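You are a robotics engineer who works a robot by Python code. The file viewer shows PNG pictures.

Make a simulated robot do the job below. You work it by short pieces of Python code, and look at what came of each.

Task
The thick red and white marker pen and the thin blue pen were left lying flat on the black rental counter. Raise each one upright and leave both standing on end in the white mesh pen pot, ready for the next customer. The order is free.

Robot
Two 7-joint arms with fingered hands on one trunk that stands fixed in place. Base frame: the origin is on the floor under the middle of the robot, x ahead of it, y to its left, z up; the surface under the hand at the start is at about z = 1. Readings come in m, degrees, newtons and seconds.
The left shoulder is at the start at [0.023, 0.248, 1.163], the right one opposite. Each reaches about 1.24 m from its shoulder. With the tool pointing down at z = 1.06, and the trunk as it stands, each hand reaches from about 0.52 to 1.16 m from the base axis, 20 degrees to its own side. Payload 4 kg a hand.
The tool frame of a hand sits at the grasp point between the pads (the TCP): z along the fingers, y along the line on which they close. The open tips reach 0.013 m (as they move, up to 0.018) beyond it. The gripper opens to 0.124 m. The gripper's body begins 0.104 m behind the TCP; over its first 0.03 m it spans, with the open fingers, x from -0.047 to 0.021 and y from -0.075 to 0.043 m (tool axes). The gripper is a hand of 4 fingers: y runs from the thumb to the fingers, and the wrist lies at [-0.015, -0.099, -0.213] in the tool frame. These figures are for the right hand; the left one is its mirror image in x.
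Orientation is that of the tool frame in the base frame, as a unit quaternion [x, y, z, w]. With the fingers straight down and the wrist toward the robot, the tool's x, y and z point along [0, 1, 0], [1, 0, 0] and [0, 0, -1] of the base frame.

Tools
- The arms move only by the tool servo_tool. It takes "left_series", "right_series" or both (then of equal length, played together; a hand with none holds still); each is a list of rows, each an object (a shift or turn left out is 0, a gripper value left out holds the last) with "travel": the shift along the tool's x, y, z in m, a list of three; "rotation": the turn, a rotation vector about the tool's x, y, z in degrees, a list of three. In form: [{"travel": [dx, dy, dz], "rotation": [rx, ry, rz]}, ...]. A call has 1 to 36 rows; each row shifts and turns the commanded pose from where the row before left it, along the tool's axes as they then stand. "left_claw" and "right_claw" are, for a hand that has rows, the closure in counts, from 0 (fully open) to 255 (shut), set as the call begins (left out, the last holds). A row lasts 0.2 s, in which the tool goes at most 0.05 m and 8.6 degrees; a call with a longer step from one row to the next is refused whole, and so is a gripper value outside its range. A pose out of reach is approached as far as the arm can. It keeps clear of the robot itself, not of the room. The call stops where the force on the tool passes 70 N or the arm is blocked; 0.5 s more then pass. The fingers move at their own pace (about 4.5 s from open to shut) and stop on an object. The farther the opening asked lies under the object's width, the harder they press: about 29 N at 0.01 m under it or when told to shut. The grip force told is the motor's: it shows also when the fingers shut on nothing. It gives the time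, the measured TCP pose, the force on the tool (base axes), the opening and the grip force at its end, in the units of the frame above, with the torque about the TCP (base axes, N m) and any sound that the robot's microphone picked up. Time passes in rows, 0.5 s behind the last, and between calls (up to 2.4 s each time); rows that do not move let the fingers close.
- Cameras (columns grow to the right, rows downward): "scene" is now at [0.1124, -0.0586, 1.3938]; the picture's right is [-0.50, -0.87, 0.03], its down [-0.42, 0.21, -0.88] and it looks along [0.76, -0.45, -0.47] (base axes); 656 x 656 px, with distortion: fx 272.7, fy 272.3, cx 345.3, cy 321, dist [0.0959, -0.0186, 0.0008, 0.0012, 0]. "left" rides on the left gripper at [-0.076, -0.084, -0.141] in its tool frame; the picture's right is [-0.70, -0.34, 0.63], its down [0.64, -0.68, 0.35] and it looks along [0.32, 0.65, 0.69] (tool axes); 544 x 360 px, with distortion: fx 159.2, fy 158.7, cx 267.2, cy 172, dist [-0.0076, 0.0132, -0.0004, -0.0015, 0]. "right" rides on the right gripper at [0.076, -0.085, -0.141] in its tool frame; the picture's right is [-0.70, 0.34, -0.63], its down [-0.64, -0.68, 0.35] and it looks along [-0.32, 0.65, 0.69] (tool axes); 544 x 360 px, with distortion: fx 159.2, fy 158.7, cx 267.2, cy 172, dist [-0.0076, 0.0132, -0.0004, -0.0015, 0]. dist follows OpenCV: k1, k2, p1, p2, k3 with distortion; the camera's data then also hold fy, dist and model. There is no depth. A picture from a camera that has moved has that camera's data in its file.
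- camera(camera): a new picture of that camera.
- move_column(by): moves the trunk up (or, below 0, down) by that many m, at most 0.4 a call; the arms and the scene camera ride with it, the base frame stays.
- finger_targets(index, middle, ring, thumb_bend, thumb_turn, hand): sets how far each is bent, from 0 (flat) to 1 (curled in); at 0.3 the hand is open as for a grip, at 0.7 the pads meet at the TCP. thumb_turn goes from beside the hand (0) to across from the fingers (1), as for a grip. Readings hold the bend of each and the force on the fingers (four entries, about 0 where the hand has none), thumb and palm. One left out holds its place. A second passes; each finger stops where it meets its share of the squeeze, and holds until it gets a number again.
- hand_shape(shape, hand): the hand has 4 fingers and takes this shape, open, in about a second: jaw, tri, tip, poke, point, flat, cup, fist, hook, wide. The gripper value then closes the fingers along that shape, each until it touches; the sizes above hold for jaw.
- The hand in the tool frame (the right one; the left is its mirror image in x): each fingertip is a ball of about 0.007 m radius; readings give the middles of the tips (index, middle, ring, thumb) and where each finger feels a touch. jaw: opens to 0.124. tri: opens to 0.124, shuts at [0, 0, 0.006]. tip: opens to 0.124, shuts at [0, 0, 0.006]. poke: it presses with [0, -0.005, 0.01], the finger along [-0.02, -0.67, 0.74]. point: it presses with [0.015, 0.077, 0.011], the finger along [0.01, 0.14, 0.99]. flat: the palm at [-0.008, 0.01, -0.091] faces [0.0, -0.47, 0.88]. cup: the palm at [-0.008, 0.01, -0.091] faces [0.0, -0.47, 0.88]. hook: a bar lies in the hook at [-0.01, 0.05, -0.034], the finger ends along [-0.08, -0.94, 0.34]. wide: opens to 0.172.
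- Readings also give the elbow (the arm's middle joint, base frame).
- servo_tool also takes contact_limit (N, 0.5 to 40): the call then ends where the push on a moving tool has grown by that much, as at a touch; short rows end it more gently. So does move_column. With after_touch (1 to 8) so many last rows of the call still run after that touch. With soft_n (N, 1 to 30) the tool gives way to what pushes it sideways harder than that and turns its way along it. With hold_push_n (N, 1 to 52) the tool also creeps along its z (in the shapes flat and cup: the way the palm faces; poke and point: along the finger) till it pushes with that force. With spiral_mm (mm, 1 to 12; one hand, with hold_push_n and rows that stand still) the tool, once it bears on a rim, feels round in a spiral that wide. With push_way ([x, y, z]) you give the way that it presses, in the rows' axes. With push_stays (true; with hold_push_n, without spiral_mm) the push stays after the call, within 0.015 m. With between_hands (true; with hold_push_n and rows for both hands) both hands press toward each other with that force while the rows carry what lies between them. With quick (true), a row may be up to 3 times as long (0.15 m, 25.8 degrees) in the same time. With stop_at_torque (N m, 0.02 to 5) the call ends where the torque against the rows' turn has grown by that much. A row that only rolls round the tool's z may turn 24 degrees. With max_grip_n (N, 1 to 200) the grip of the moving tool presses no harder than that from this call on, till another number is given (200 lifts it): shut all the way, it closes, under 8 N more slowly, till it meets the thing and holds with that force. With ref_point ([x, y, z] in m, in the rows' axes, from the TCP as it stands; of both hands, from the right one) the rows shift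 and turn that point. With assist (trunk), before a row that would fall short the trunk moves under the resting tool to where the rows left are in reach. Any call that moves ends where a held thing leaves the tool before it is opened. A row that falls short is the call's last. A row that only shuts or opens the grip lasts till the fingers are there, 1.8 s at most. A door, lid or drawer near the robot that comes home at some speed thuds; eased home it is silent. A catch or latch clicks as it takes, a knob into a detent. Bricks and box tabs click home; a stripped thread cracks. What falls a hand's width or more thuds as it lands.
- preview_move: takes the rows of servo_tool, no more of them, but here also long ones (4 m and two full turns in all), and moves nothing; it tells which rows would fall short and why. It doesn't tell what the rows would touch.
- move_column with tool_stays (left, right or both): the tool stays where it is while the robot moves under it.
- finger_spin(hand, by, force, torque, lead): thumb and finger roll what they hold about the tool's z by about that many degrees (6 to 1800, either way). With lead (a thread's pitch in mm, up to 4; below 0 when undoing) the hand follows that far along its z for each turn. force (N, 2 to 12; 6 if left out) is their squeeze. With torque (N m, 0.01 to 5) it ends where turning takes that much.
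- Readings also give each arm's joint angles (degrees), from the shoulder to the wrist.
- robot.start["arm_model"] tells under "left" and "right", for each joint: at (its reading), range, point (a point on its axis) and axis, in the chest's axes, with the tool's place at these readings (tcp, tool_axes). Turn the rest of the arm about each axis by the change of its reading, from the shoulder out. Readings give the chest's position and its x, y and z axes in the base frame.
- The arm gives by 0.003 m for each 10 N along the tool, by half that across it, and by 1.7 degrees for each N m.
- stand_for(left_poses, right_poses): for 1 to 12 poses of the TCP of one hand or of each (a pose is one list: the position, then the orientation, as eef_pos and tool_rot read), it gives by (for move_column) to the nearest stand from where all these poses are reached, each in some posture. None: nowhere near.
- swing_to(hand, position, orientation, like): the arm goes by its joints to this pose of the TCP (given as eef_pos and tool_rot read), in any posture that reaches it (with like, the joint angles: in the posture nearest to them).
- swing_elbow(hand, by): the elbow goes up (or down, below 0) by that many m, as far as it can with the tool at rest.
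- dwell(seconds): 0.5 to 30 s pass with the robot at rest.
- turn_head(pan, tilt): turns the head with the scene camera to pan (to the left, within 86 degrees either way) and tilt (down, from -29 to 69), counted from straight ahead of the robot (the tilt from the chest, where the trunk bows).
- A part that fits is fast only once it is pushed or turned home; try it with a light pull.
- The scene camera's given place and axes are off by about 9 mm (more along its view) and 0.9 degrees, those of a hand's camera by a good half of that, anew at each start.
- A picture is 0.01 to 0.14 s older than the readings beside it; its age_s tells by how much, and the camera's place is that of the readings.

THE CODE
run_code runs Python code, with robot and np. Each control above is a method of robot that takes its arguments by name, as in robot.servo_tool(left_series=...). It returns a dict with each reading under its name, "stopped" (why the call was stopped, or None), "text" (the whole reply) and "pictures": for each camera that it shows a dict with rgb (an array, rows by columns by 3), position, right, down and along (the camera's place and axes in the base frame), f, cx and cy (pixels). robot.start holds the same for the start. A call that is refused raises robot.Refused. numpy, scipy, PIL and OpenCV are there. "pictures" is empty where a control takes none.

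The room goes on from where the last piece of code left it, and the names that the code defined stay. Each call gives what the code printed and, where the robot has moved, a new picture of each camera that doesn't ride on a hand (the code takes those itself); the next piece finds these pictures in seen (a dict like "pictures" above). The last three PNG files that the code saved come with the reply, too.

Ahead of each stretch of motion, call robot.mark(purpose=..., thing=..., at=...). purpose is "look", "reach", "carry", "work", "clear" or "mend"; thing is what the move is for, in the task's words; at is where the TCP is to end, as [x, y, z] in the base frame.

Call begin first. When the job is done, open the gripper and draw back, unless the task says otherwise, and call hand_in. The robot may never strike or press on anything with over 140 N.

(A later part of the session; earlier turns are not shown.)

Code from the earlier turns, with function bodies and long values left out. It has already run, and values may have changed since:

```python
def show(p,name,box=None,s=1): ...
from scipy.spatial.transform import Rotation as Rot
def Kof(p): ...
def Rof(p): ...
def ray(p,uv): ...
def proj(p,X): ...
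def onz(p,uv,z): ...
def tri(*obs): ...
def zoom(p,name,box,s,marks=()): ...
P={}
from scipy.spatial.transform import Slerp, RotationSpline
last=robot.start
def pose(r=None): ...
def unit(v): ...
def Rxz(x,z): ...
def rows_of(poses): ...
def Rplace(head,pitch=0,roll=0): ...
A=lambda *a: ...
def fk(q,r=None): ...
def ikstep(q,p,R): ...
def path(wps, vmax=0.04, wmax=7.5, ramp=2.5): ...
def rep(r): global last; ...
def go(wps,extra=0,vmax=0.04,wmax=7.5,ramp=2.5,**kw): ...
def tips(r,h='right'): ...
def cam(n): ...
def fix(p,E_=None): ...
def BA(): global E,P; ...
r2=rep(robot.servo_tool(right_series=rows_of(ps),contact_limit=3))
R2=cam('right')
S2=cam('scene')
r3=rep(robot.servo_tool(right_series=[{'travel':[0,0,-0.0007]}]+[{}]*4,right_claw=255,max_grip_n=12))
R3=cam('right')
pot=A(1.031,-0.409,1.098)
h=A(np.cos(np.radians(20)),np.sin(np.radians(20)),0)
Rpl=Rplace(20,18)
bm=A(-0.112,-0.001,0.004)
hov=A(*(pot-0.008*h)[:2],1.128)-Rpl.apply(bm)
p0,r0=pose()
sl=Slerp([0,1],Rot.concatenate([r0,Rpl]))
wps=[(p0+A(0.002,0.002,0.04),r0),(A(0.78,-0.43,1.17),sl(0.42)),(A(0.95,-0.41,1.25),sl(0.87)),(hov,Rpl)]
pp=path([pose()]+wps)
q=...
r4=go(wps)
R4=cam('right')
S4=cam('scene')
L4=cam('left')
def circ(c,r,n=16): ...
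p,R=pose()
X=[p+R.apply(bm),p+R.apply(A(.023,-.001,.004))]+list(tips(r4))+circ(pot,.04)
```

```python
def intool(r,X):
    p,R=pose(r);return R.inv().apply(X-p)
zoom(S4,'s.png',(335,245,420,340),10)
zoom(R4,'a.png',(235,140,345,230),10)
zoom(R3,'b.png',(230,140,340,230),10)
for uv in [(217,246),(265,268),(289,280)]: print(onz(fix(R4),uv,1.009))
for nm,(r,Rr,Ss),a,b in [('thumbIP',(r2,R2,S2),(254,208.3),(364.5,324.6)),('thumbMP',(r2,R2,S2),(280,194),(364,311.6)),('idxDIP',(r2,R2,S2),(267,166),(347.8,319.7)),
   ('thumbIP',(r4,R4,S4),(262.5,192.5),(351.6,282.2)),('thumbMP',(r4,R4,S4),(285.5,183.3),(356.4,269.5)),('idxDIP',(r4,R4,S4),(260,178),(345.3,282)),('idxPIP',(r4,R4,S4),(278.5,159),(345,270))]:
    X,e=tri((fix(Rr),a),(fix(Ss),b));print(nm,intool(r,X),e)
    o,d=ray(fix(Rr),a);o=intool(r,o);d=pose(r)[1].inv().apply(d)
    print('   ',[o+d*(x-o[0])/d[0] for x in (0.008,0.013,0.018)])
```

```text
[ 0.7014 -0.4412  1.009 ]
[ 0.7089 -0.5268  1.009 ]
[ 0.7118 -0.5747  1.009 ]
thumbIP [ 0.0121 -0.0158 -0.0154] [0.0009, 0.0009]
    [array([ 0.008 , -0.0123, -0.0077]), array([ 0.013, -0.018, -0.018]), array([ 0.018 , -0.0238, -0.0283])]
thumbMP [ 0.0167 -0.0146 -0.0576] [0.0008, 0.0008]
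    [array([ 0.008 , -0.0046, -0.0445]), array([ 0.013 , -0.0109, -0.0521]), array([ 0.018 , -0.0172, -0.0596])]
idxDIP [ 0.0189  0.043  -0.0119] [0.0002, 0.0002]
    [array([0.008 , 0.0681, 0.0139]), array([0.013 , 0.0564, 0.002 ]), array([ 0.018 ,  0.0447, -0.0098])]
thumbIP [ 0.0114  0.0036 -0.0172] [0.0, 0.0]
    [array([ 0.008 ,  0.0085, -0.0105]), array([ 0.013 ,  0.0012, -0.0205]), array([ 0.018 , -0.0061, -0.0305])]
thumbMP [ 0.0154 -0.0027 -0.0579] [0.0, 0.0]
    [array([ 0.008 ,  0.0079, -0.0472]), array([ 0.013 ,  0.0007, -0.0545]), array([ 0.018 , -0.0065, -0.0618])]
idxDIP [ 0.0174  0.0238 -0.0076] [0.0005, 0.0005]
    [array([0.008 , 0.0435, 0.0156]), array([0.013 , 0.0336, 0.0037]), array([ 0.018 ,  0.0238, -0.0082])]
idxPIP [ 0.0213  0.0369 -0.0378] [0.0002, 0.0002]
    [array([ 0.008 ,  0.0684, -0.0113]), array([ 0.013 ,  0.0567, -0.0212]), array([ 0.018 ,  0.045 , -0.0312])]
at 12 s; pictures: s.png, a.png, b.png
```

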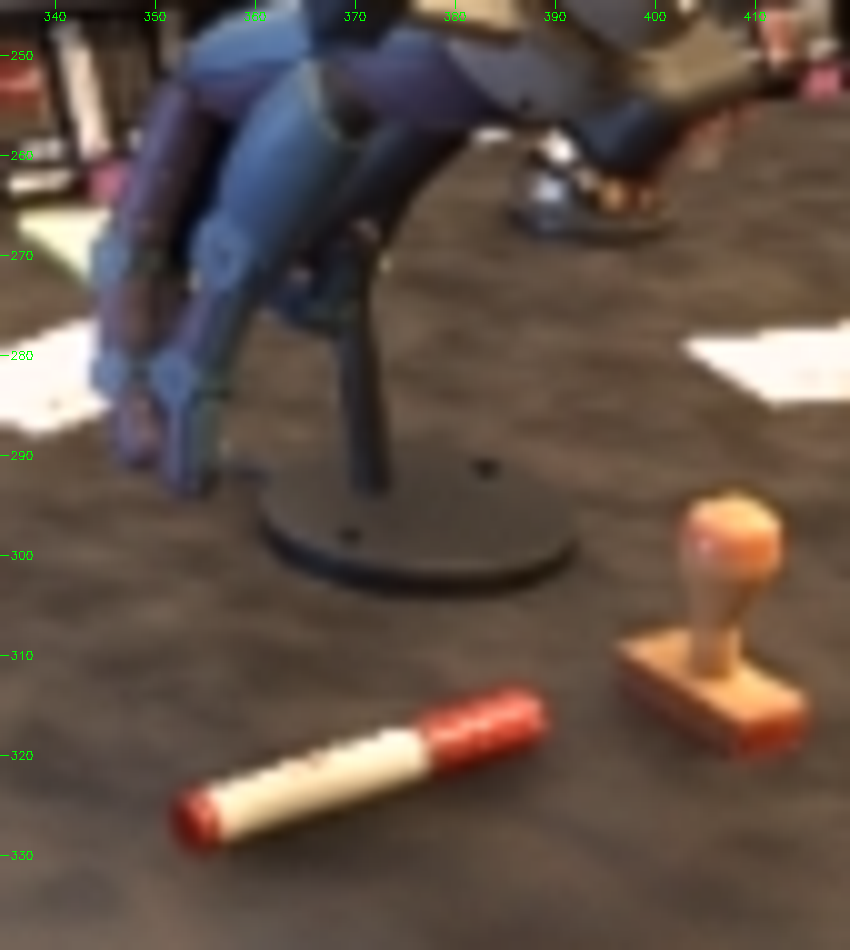

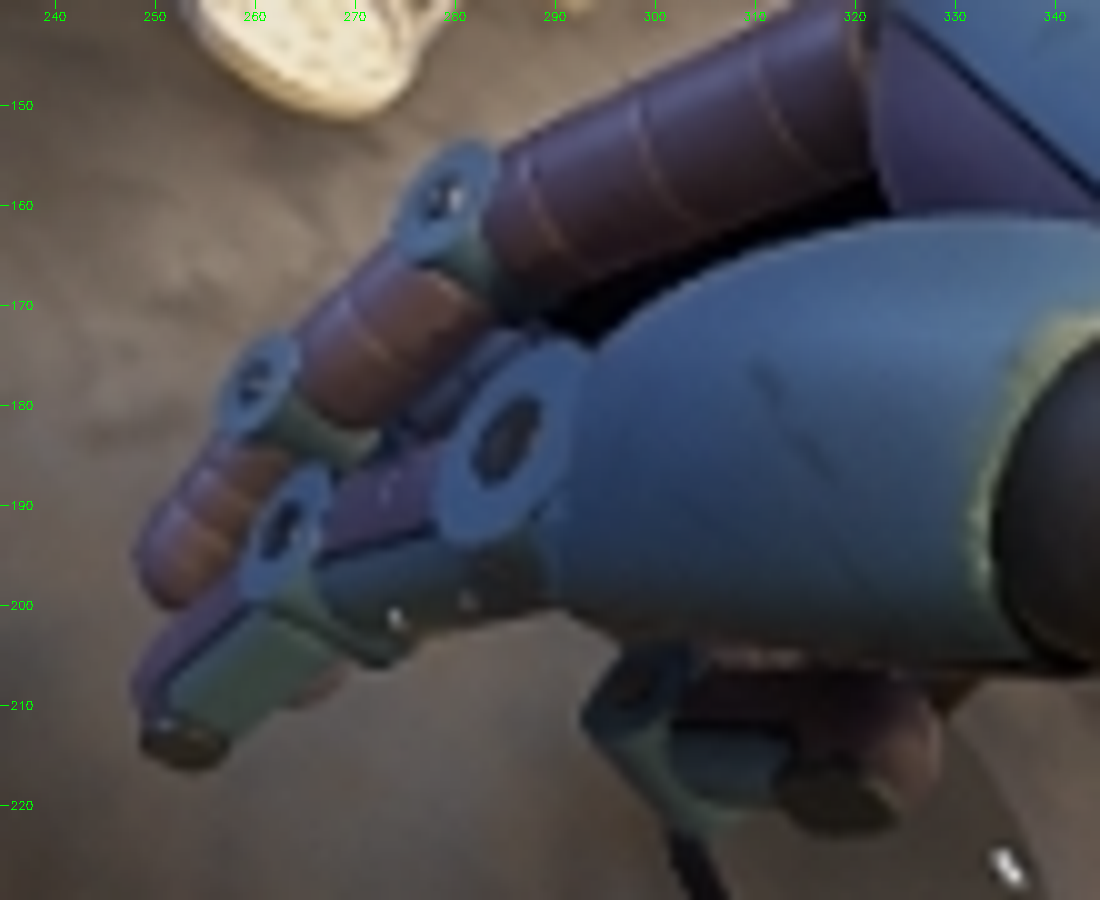

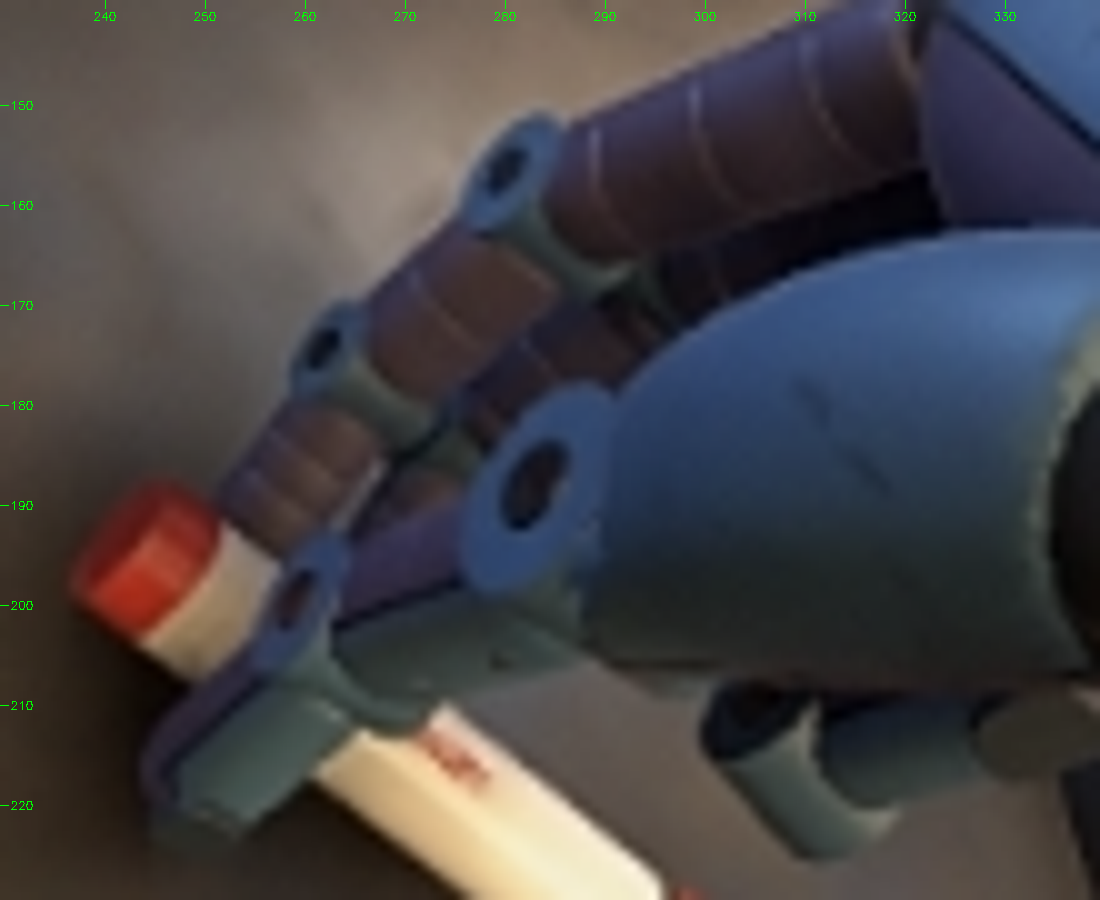

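```python
print(tri((fix(R4),(217.3,246)),(fix(S4),(354.3,326.5))),tri((fix(R4),(289,280)),(fix(S4),(387.5,316))))
e1=onz(fix(R4),(217.3,246),1.009);e2=onz(fix(R4),(289,280),1.009)
um=unit(e1-e2);Rm=Rxz(um,[0,0,-1])*Rot.from_rotvec([np.radians(4),0,0])
gm=(e1+e2)/2+0.009*um+0.001*Rm.apply([0,1,0]);gm[2]=1.013
print(gm)
robot.mark(purpose='mend',thing='red and white marker pen',at=[float(v) for v in gm])
r5=go([(gm+A(0,0,0.04),Rm),(gm+A(0,0,0.02),Rm),(gm,Rm)],vmax=0.016,wmax=5,ramp=3,right_claw=172)
R5=cam('right');S5=cam('scene')
zoom(R5,'a.png',(195,140,325,270),7,list(proj(fix(R5),tips(r5)))+list(proj(fix(R5),[e1,e2])))
zoom(S5,'s.png',(335,280,425,350),10)
```

```text
(array([ 0.7015, -0.4419,  1.0087]), [0.0004, 0.0004]) (array([ 0.7125, -0.5745,  1.008 ]), [0.0008, 0.0008])
[ 0.707  -0.4991  1.013 ]
rows 12
time: 15.1
right_eef_pos: [0.7066, -0.499, 1.0143]
right_tool_rot: [0.68, 0.732, -0.027, -0.022]
right_force: [1.2, 0.7, 2.0]
right_ft_torque: [0.06, -0.08, -0.01]
right_opening: 0.0419
right_grip_force: 0.0
right_shape: tri
right_bend: [0.57, 0.57, 0.95, 0.56, 1.0]
right_finger forces: [2.6, 0.0, 0.0, 0.0, 0.0, 0.0]
right_fingertips: [[0.009, 0.027, 0.0043], [-0.0093, 0.0272, 0.0053], [-0.0237, -0.0098, -0.067], [0.0001, -0.0278, 0.0065]]
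right_touch: [[0.0095, 0.0262, 0.0131], -, -, -]
right_joint angles: [-25.9, 122.5, 18.4, 106.6, 95.2, -39.3, 32.8]
right_elbow: [0.1946, -0.6788, 1.3966]
right joints allow a turn about the tool's z of: [160.0, -190.0]
trunk travel left (down, up): [-0.322, 0.156]
chest position: [-0.0109, -0.0042, 1.1642]
chest axes: [[0.9979, 0.0003, -0.0646], [-0.0001, 1.0, 0.0037], [0.0646, -0.0037, 0.9979]]
head pan, tilt: [-30.1, 24.8]
stopped: None
at 15 s; pictures: scene, a.png, s.png
```

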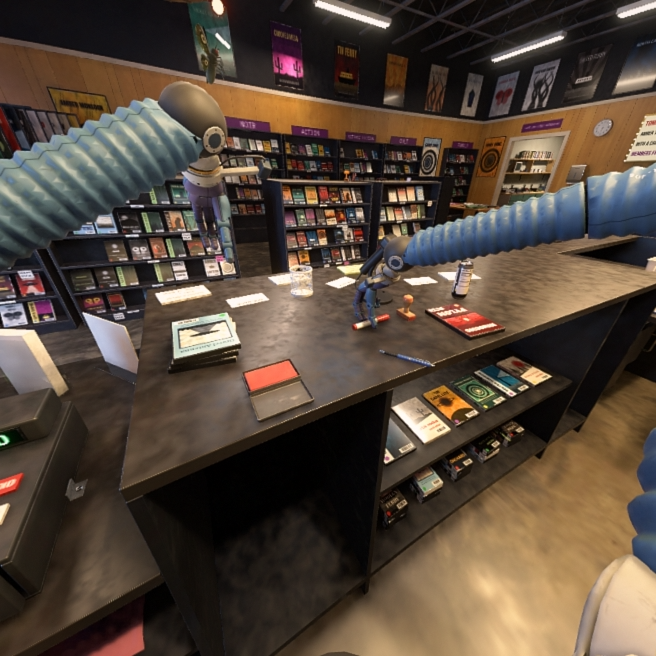

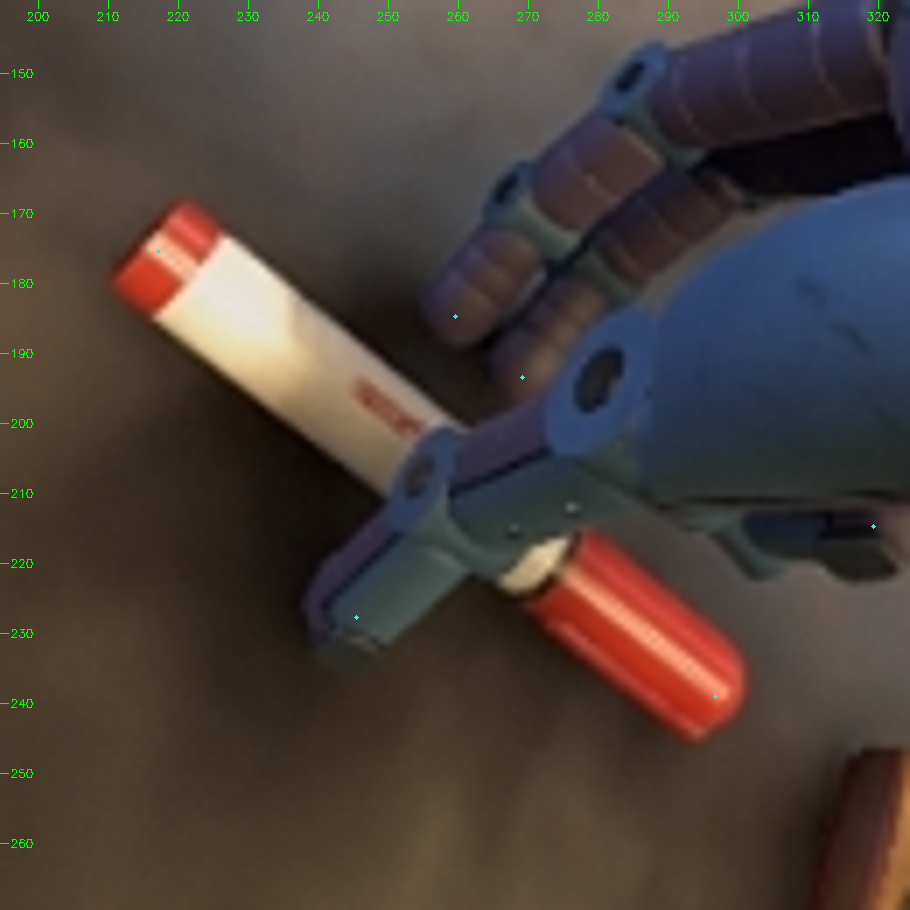

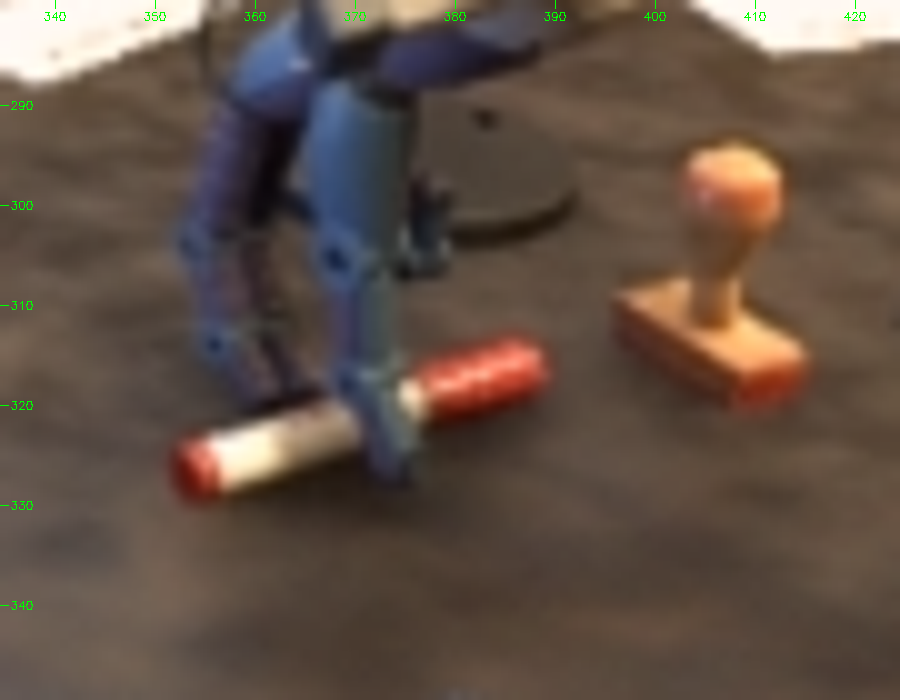

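```python
r6=rep(robot.servo_tool(right_series=[{'travel':[0,0,-0.0004]}]+[{}]*4,right_claw=255,max_grip_n=6))
R6=cam('right');S6=cam('scene')
zoom(R6,'a.png',(195,140,325,270),7,list(proj(fix(R6),tips(r6)))+list(proj(fix(R6),[e1,e2])))
```

```text
time: 17.7
right_eef_pos: [0.7047, -0.4984, 1.014]
right_tool_rot: [0.68, 0.732, -0.028, -0.023]
right_force: [-0.3, -0.1, 1.0]
right_mean force: [-0.22, -0.01, 1.89]
right_ft_torque: [-0.01, 0.01, -0.01]
right_opening: 0.015
right_grip_force: 6.2
right_shape: tri
right_bend: [0.67, 0.67, 1.0, 0.64, 1.0]
right_finger forces: [2.6, 3.6, 0.0, 0.1, 6.1, 0.0]
right_fingertips: [[0.0082, 0.0122, 0.0046], [-0.0076, 0.0123, 0.0053], [-0.0239, -0.0076, -0.0789], [0.001, -0.0179, 0.0063]]
right_touch: [[0.0081, 0.0064, 0.0049], [-0.009, 0.007, 0.0052], -, [0.0009, -0.0089, 0.0019]]
right_joint angles: [-25.9, 122.5, 18.3, 106.7, 95.3, -39.4, 32.8]
right_elbow: [0.1917, -0.6804, 1.4017]
right joints allow a turn about the tool's z of: [160.0, -190.0]
trunk travel left (down, up): [-0.322, 0.156]
chest position: [-0.0107, -0.0043, 1.1642]
chest axes: [[0.9979, 0.0002, -0.0649], [0.0, 1.0, 0.0037], [0.0649, -0.0037, 0.9979]]
head pan, tilt: [-30.1, 24.8]
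stopped: None
at 18 s; pictures: scene, a.png
```

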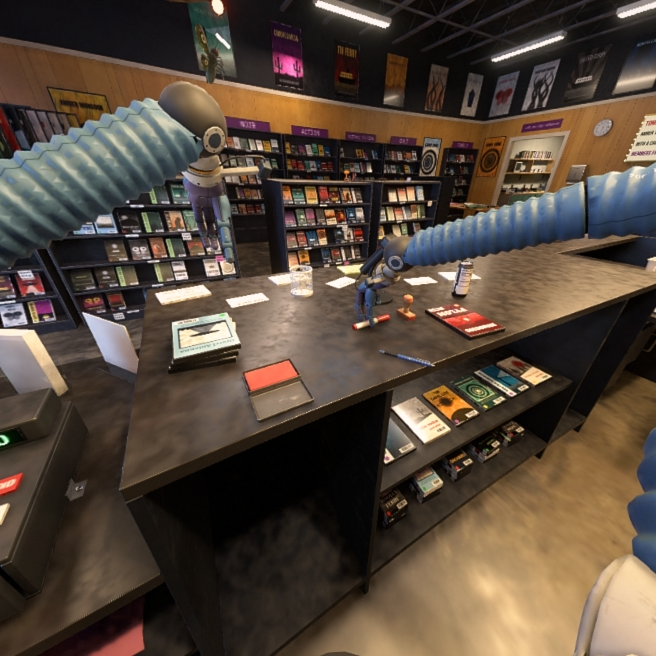

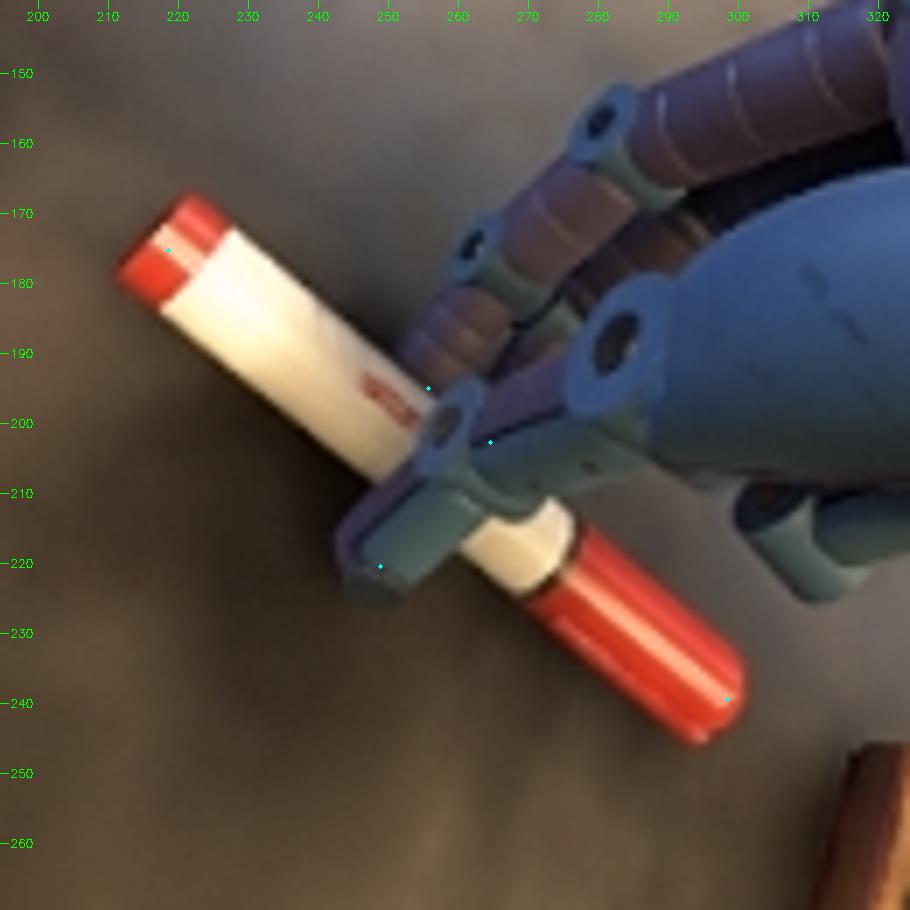

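```python
robot.mark(purpose='carry',thing='red and white marker pen',at=[1.04,-0.406,1.12])
p0,r0=pose()
r7=go([(p0+A(0,0,0.012),r0)],vmax=0.004,ramp=2)
R7=cam('right');S7=cam('scene')
zoom(R7,'a.png',(195,140,325,270),7,list(proj(fix(R7),tips(r7))))
zoom(S7,'s.png',(335,280,425,350),10)
```

```text
rows 6
time: 19.3
right_eef_pos: [0.7056, -0.4992, 1.0253]
right_tool_rot: [0.681, 0.732, -0.028, -0.023]
right_force: [-0.6, 0.1, -0.3]
right_ft_torque: [0.04, 0.03, 0.02]
right_opening: 0.0149
right_grip_force: 5.8
right_shape: tri
right_bend: [0.67, 0.67, 1.0, 0.64, 1.0]
right_finger forces: [2.7, 3.2, 0.1, 0.0, 5.8, 0.0]
right_fingertips: [[0.0082, 0.0122, 0.0046], [-0.0076, 0.0123, 0.0053], [-0.0243, -0.0055, -0.0793], [0.001, -0.0179, 0.0063]]
right_touch: [[0.0087, 0.0078, 0.0048], [-0.0078, 0.0056, 0.0049], -, [0.001, -0.0093, 0.0019]]
right_joint angles: [-25.0, 122.4, 18.7, 106.5, 96.3, -40.5, 31.9]
right_elbow: [0.1904, -0.6804, 1.3979]
right joints allow a turn about the tool's z of: [160.0, -190.0]
trunk travel left (down, up): [-0.322, 0.156]
chest position: [-0.0105, -0.0044, 1.1641]
chest axes: [[0.9979, 0.0002, -0.065], [0.0, 1.0, 0.0038], [0.065, -0.0038, 0.9979]]
head pan, tilt: [-30.1, 24.8]
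stopped: None
at 19 s; pictures: scene, a.png, s.png
```

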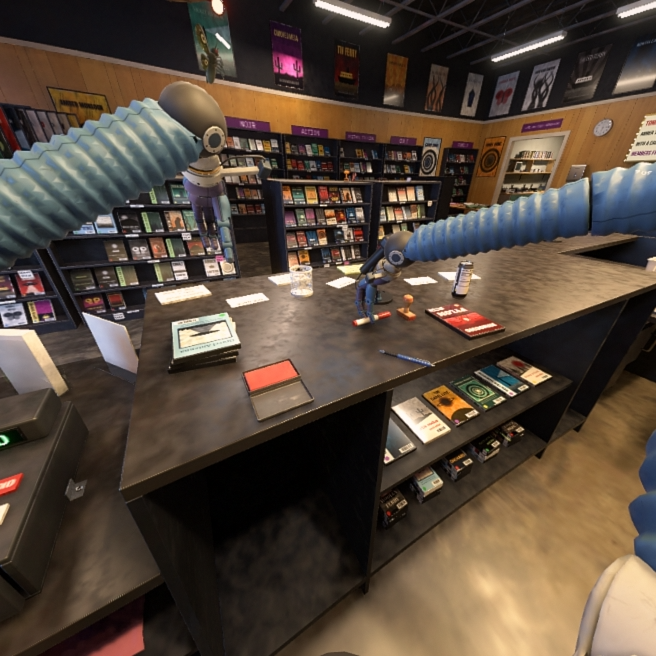

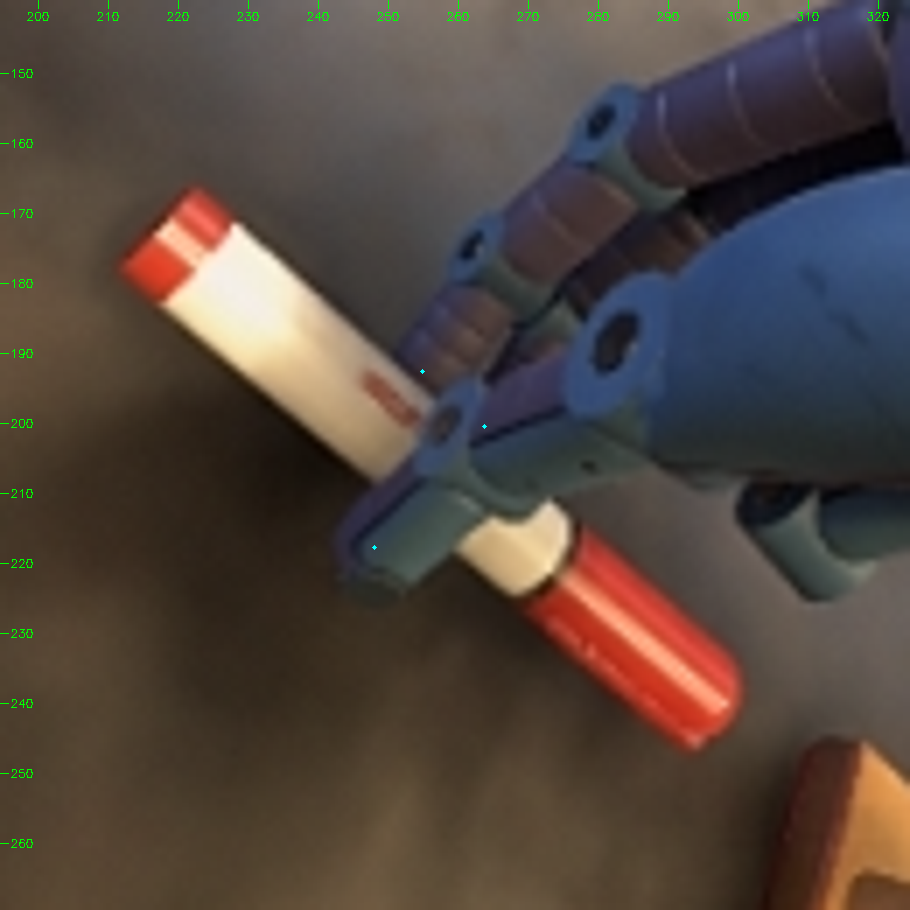

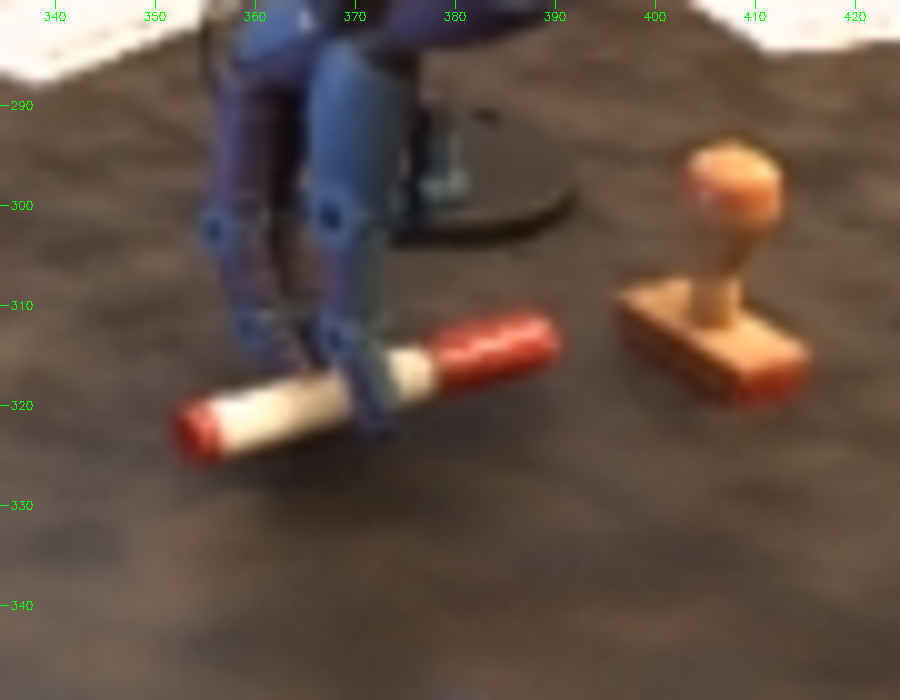

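```python
rr=robot.camera(camera='right');R7b=rr['pictures']['right'];R7b['n']='r';print(rr['text'][:300])
def redc(p,box):
    a=p['rgb'][box[1]:box[3],box[0]:box[2]].astype(float)
    m=(a[...,0]>110)&(a[...,0]>1.9*a[...,1]);ys,xs=np.nonzero(m);return np.array([xs.mean()+box[0],ys.mean()+box[1],m.sum()])
for p in (R5,R6,R7,R7b): print(redc(p,(205,160,232,190)),redc(p,(266,210,304,250)))
```

```text
taken
[218.3469 176.3571  98.    ] [287.1099 231.0236 382.    ]
[219.1731 175.3462 104.    ] [287.2462 231.3198 394.    ]
[219.6117 174.6214 103.    ] [286.4899 231.8308 396.    ]
[219.5865 174.6154 104.    ] [286.4171 231.7915 398.    ]
at 19 s; pictures: none, as the robot has not moved
```

```python
bm=A(-0.076,-0.004,0.006);tm=A(0.058,0.0,0.004)
Rpl=Rplace(20,20)
hov=A(*(pot-0.008*h)[:2],1.125)-Rpl.apply(bm)
p0,r0=pose()
sl=Slerp([0,1],Rot.concatenate([r0,Rpl]))
wps=[(p0+A(0.008,0.01,0.03),sl(0.06)),(A(0.79,-0.44,1.13),sl(0.5)),(A(0.95,-0.412,1.205),sl(0.9)),(hov,Rpl)]
print(hov)
r8=go(wps,vmax=0.032,wmax=7,ramp=3)
R8=cam('right');S8=cam('scene');L8=cam('left')
p,R=pose();X=[p+R.apply(bm),p+R.apply(tm)]+list(tips(r8))+circ(pot,.04)
zoom(R8,'a.png',(190,150,390,330),5,proj(fix(R8),X))
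zoom(S8,'s.png',(260,200,380,310),8,proj(fix(S8),X))
zoom(L8,'l.png',(270,0,480,120),6,proj(fix(L8),X))
```

```text
[ 1.044  -0.4085  1.1985]
rows 20
time: 23.6
right_eef_pos: [1.0434, -0.4062, 1.1983]
right_tool_rot: [0.806, 0.144, 0.565, -0.104]
right_force: [0.0, 0.0, -0.2]
right_ft_torque: [0.02, 0.02, 0.01]
right_opening: 0.0147
right_grip_force: 6.0
right_shape: tri
right_bend: [0.66, 0.67, 1.0, 0.64, 1.0]
right_finger forces: [2.6, 3.3, 0.0, 0.1, 5.8, 0.1]
right_fingertips: [[0.0089, 0.012, 0.005], [-0.009, 0.0117, 0.0051], [-0.0243, -0.0055, -0.0793], [0.001, -0.0179, 0.0063]]
right_touch: [[0.0087, 0.0079, 0.005], [-0.0086, 0.0055, 0.005], -, [0.0011, -0.0082, 0.002]]
right_joint angles: [-55.9, 137.1, 51.8, 81.8, 34.8, -45.9, 169.3]
right_elbow: [0.3787, -0.5812, 1.3499]
right joints allow a turn about the tool's z of: [120.0, -70.0]
trunk travel left (down, up): [-0.322, 0.156]
chest position: [-0.0112, -0.0033, 1.1637]
chest axes: [[0.9978, 0.0001, -0.0662], [0.0001, 1.0, 0.0029], [0.0662, -0.0029, 0.9978]]
head pan, tilt: [-30.1, 24.8]
stopped: None
at 24 s; pictures: scene, a.png, s.png, l.png
```

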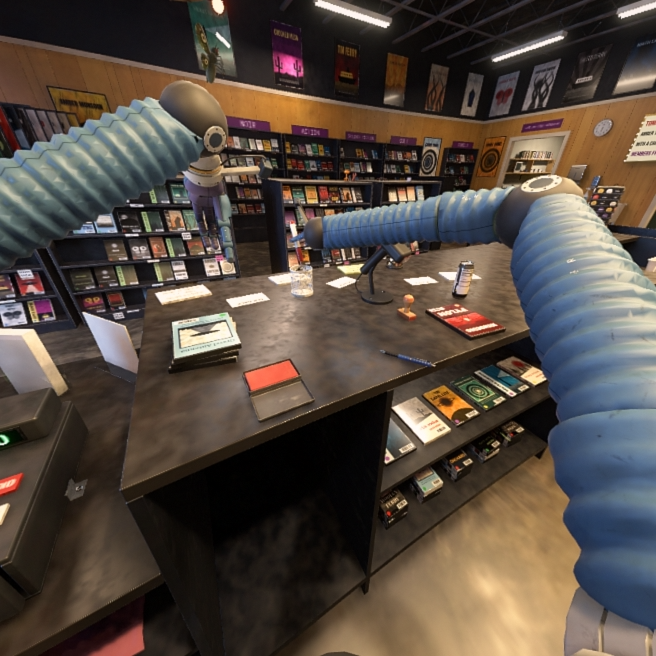

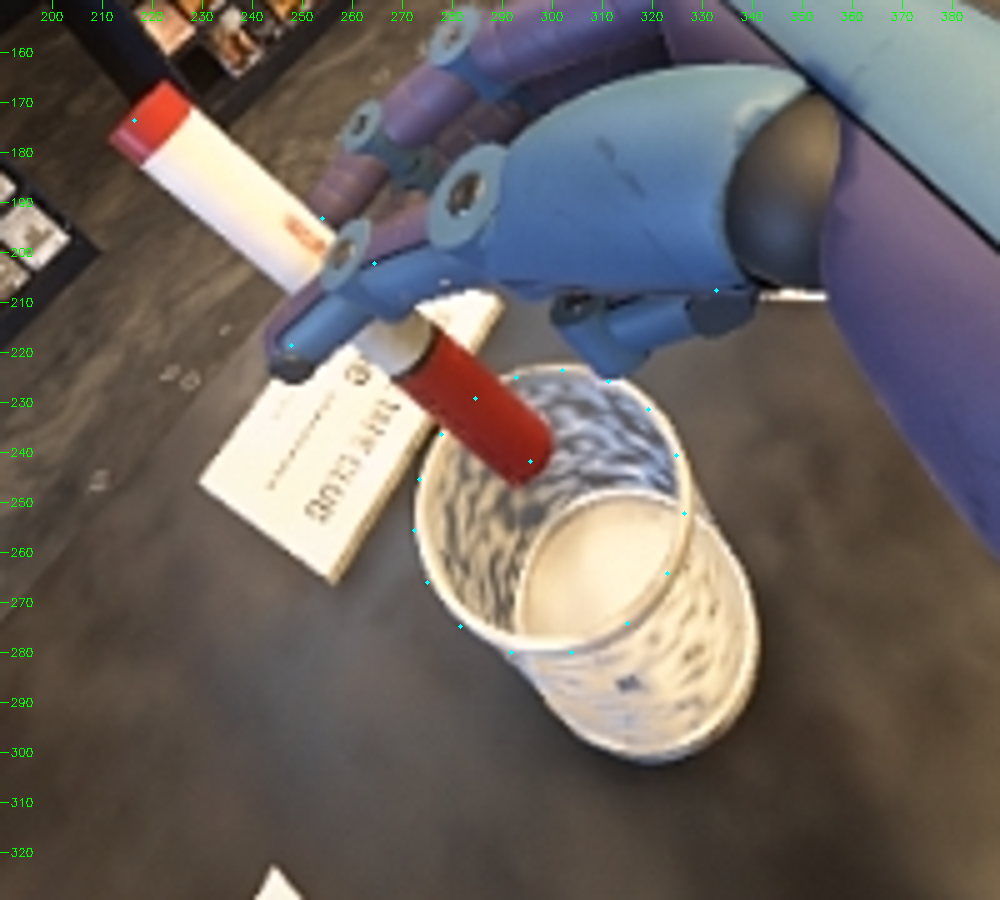

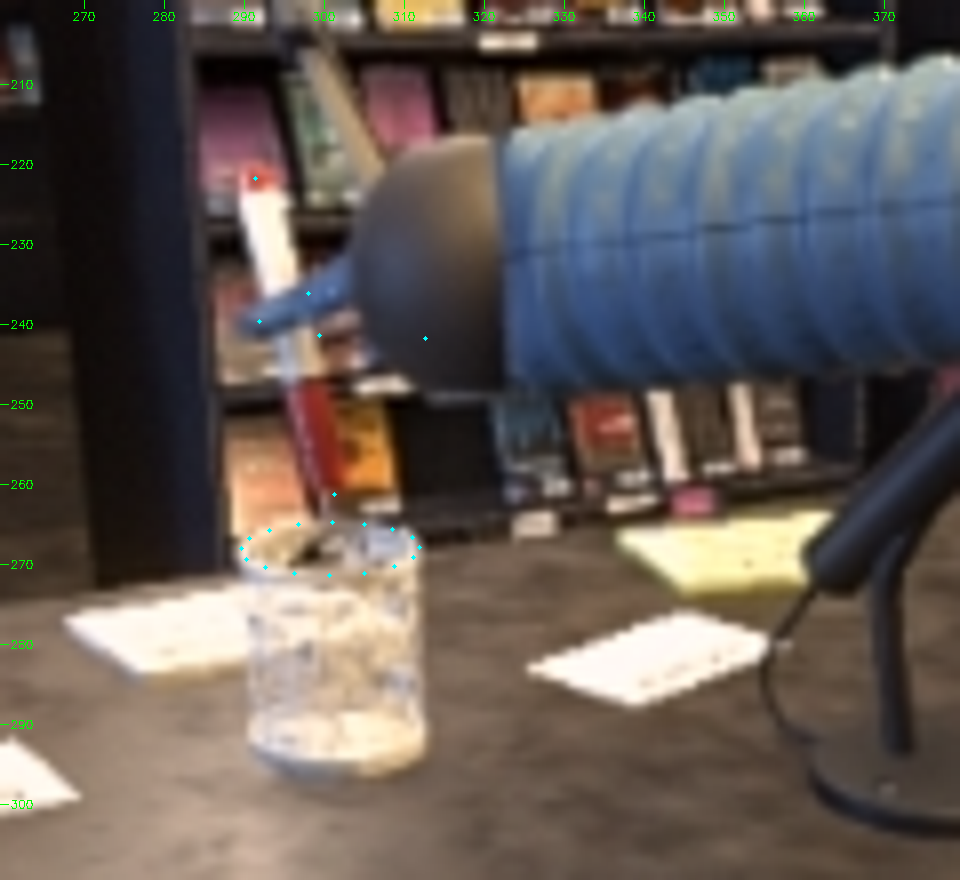

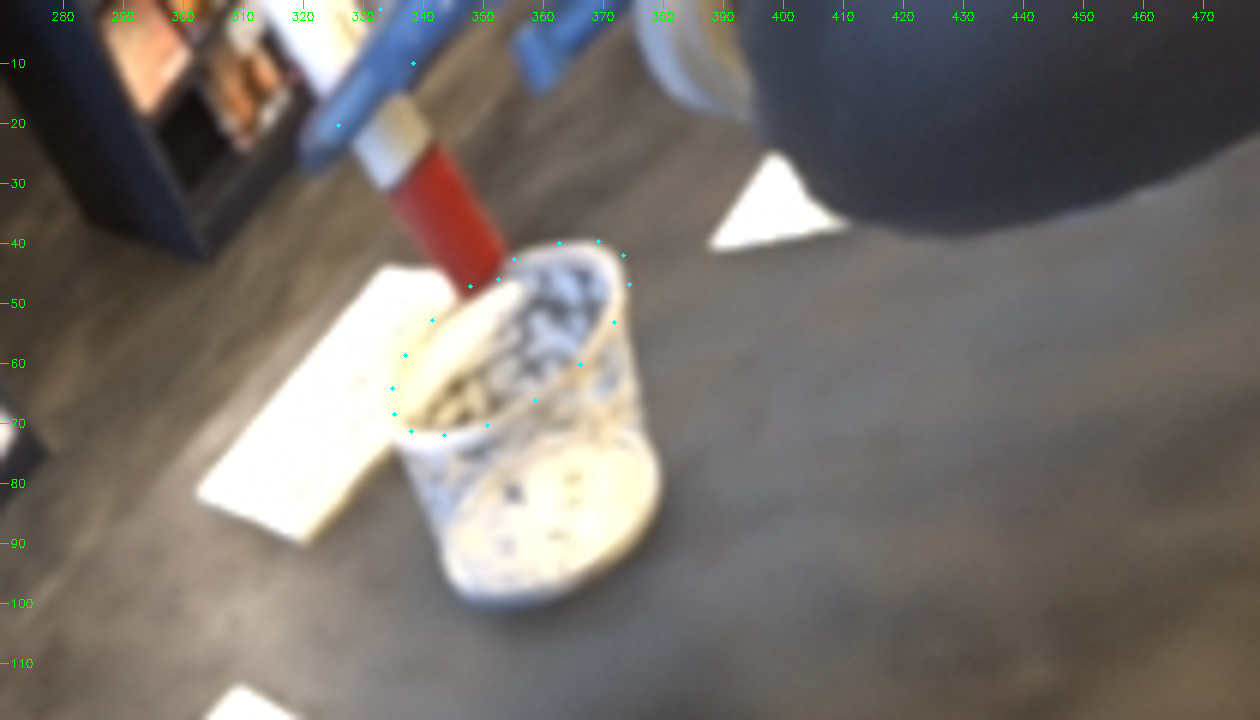

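```python
X,e=tri((fix(R8),(312,224)),(fix(L8),(359.5,14)));print('ring DIP low',intool(r8,X),X-pose()[0],e)
tgt=A(1.044,-0.409,1.124)
pv=robot.preview_move(right_series=rows_of(path([pose(),(tgt,Rpl)],0.016)));print(pv['text'])
if 'every row is in reach' in pv['text']:
    robot.mark(purpose='carry',thing='red and white marker pen',at=[float(v) for v in tgt])
    r9=go([(tgt,Rpl)],vmax=0.016,ramp=3)
    R9=cam('right');S9=cam('scene');L9=cam('left')
    p,R=pose();X=[p+R.apply(bm),p+R.apply(tm)]+list(tips(r9))+circ(pot,.04)
    zoom(R9,'a.png',(190,130,390,310),5,proj(fix(R9),X))
    zoom(S9,'s.png',(260,200,380,310),8,proj(fix(S9),X))
    zoom(L9,'l.png',(270,0,480,120),6,proj(fix(L9),X))
```

```text
ring DIP low [-0.0278 -0.0172 -0.0545] [-0.0629 -0.005  -0.0075] [0.0034, 0.0034]
every row is in reach
right fingertips at the last pose, as now bent (base frame): [[1.056, -0.418, 1.131], [1.05, -0.42, 1.114], [0.965, -0.432, 1.129], [1.044, -0.39, 1.122]]
rows 8
time: 25.7
right_eef_pos: [1.0435, -0.4099, 1.1236]
right_tool_rot: [0.807, 0.142, 0.566, -0.095]
right_force: [-0.8, 0.5, 0.8]
right_ft_torque: [0.0, 0.0, -0.03]
right_opening: 0.0145
right_grip_force: 6.4
right_shape: tri
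right_bend: [0.66, 0.67, 1.0, 0.64, 1.0]
right_finger forces: [2.3, 3.8, 0.0, 0.0, 6.0, 0.0]
right_fingertips: [[0.0089, 0.012, 0.005], [-0.009, 0.0117, 0.0051], [-0.0243, -0.0055, -0.0793], [0.001, -0.0179, 0.0063]]
right_touch: [[0.009, 0.0072, 0.0044], [-0.0092, 0.0071, 0.0048], -, [0.0001, -0.0086, 0.0021]]
right_joint angles: [-63.8, 135.1, 56.7, 82.8, 26.5, -48.2, 172.6]
right_elbow: [0.3902, -0.5956, 1.2957]
right joints allow a turn about the tool's z of: [40.0, -50.0]
trunk travel left (down, up): [-0.322, 0.156]
chest position: [-0.0114, -0.0034, 1.1634]
chest axes: [[0.9978, 0.0002, -0.0661], [0.0, 1.0, 0.003], [0.0661, -0.003, 0.9978]]
head pan, tilt: [-30.1, 24.8]
stopped: None
at 26 s; pictures: scene, a.png, s.png, l.png
```

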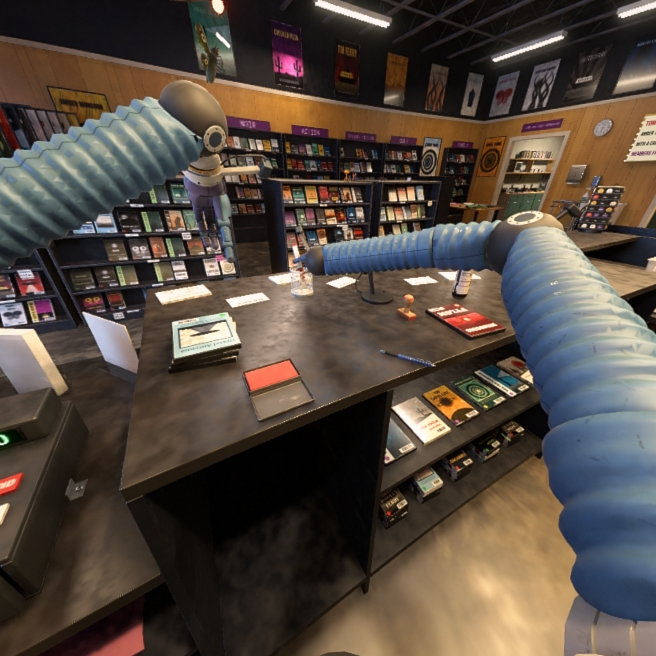

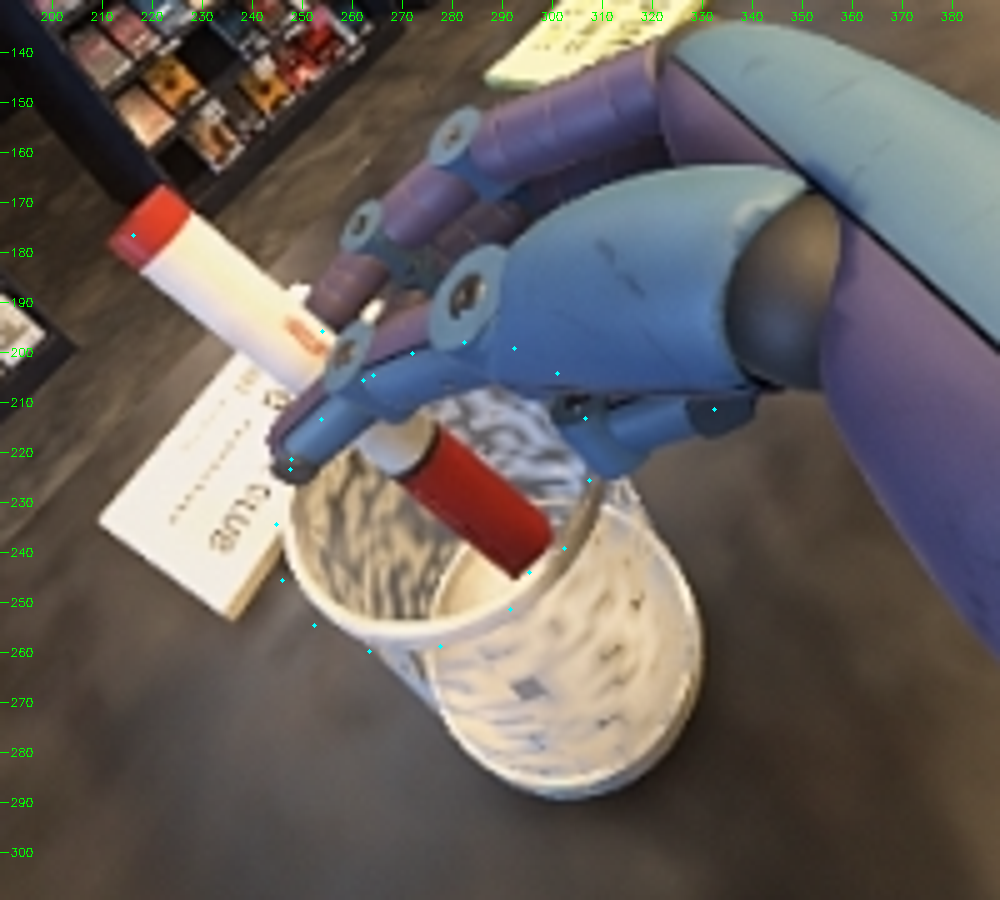

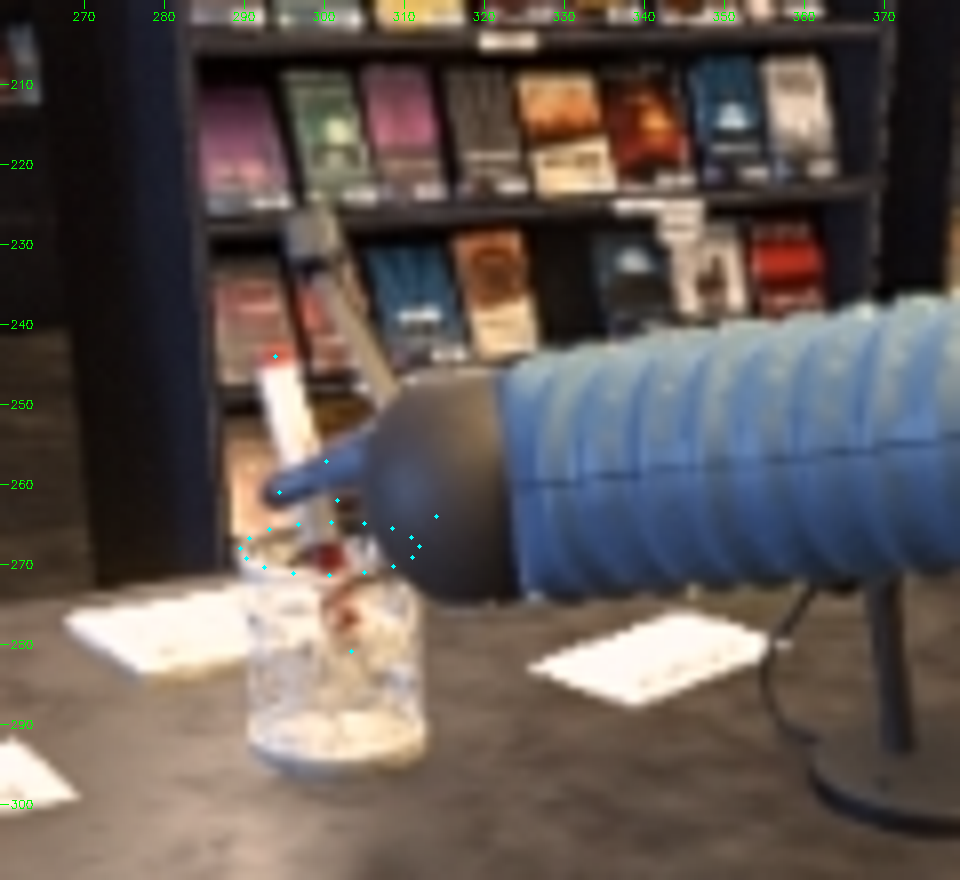

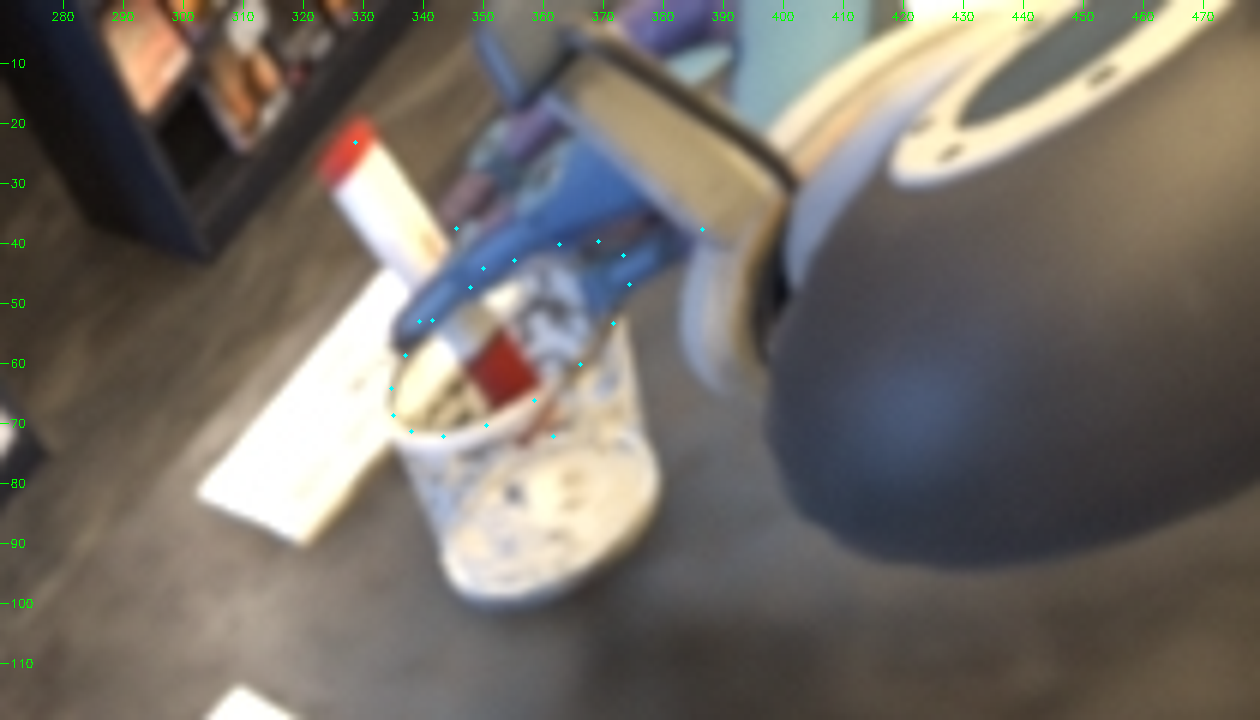

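```python
robot.mark(purpose='clear',thing='red and white marker pen',at=[float(v) for v in tgt])
r10=rep(robot.servo_tool(right_series=[{}],right_claw=182))
R10=cam('right');S10=cam('scene');L10=cam('left')
zoom(R10,'a.png',(190,130,390,310),5)
zoom(S10,'s.png',(260,200,380,310),8)
zoom(L10,'l.png',(270,0,480,120),6)
```

```text
time: 27.1
right_eef_pos: [1.043, -0.4103, 1.1235]
right_tool_rot: [0.807, 0.142, 0.566, -0.095]
right_force: [0.5, 0.5, 0.5]
right_mean force: [-0.15, -0.24, -0.02]
right_ft_torque: [-0.01, 0.03, -0.03]
right_opening: 0.0355
right_grip_force: 0.0
right_shape: tri
right_bend: [0.58, 0.59, 0.95, 0.58, 1.0]
right_finger forces: [0.1, 0.0, 0.1, 0.1, 0.0, 0.0]
right_fingertips: [[0.0089, 0.0253, 0.0045], [-0.0088, 0.0241, 0.0052], [-0.024, -0.0112, -0.0682], [-0.0002, -0.0262, 0.0072]]
right_joint angles: [-63.8, 135.1, 56.7, 82.7, 26.5, -48.1, 172.6]
right_elbow: [0.3902, -0.5956, 1.2957]
right joints allow a turn about the tool's z of: [40.0, -50.0]
trunk travel left (down, up): [-0.322, 0.156]
chest position: [-0.0112, -0.0035, 1.1634]
chest axes: [[0.9978, 0.0002, -0.0663], [0.0, 1.0, 0.0031], [0.0663, -0.0031, 0.9978]]
head pan, tilt: [-30.1, 24.8]
stopped: None
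at 27 s; pictures: scene, a.png, s.png, l.png
```

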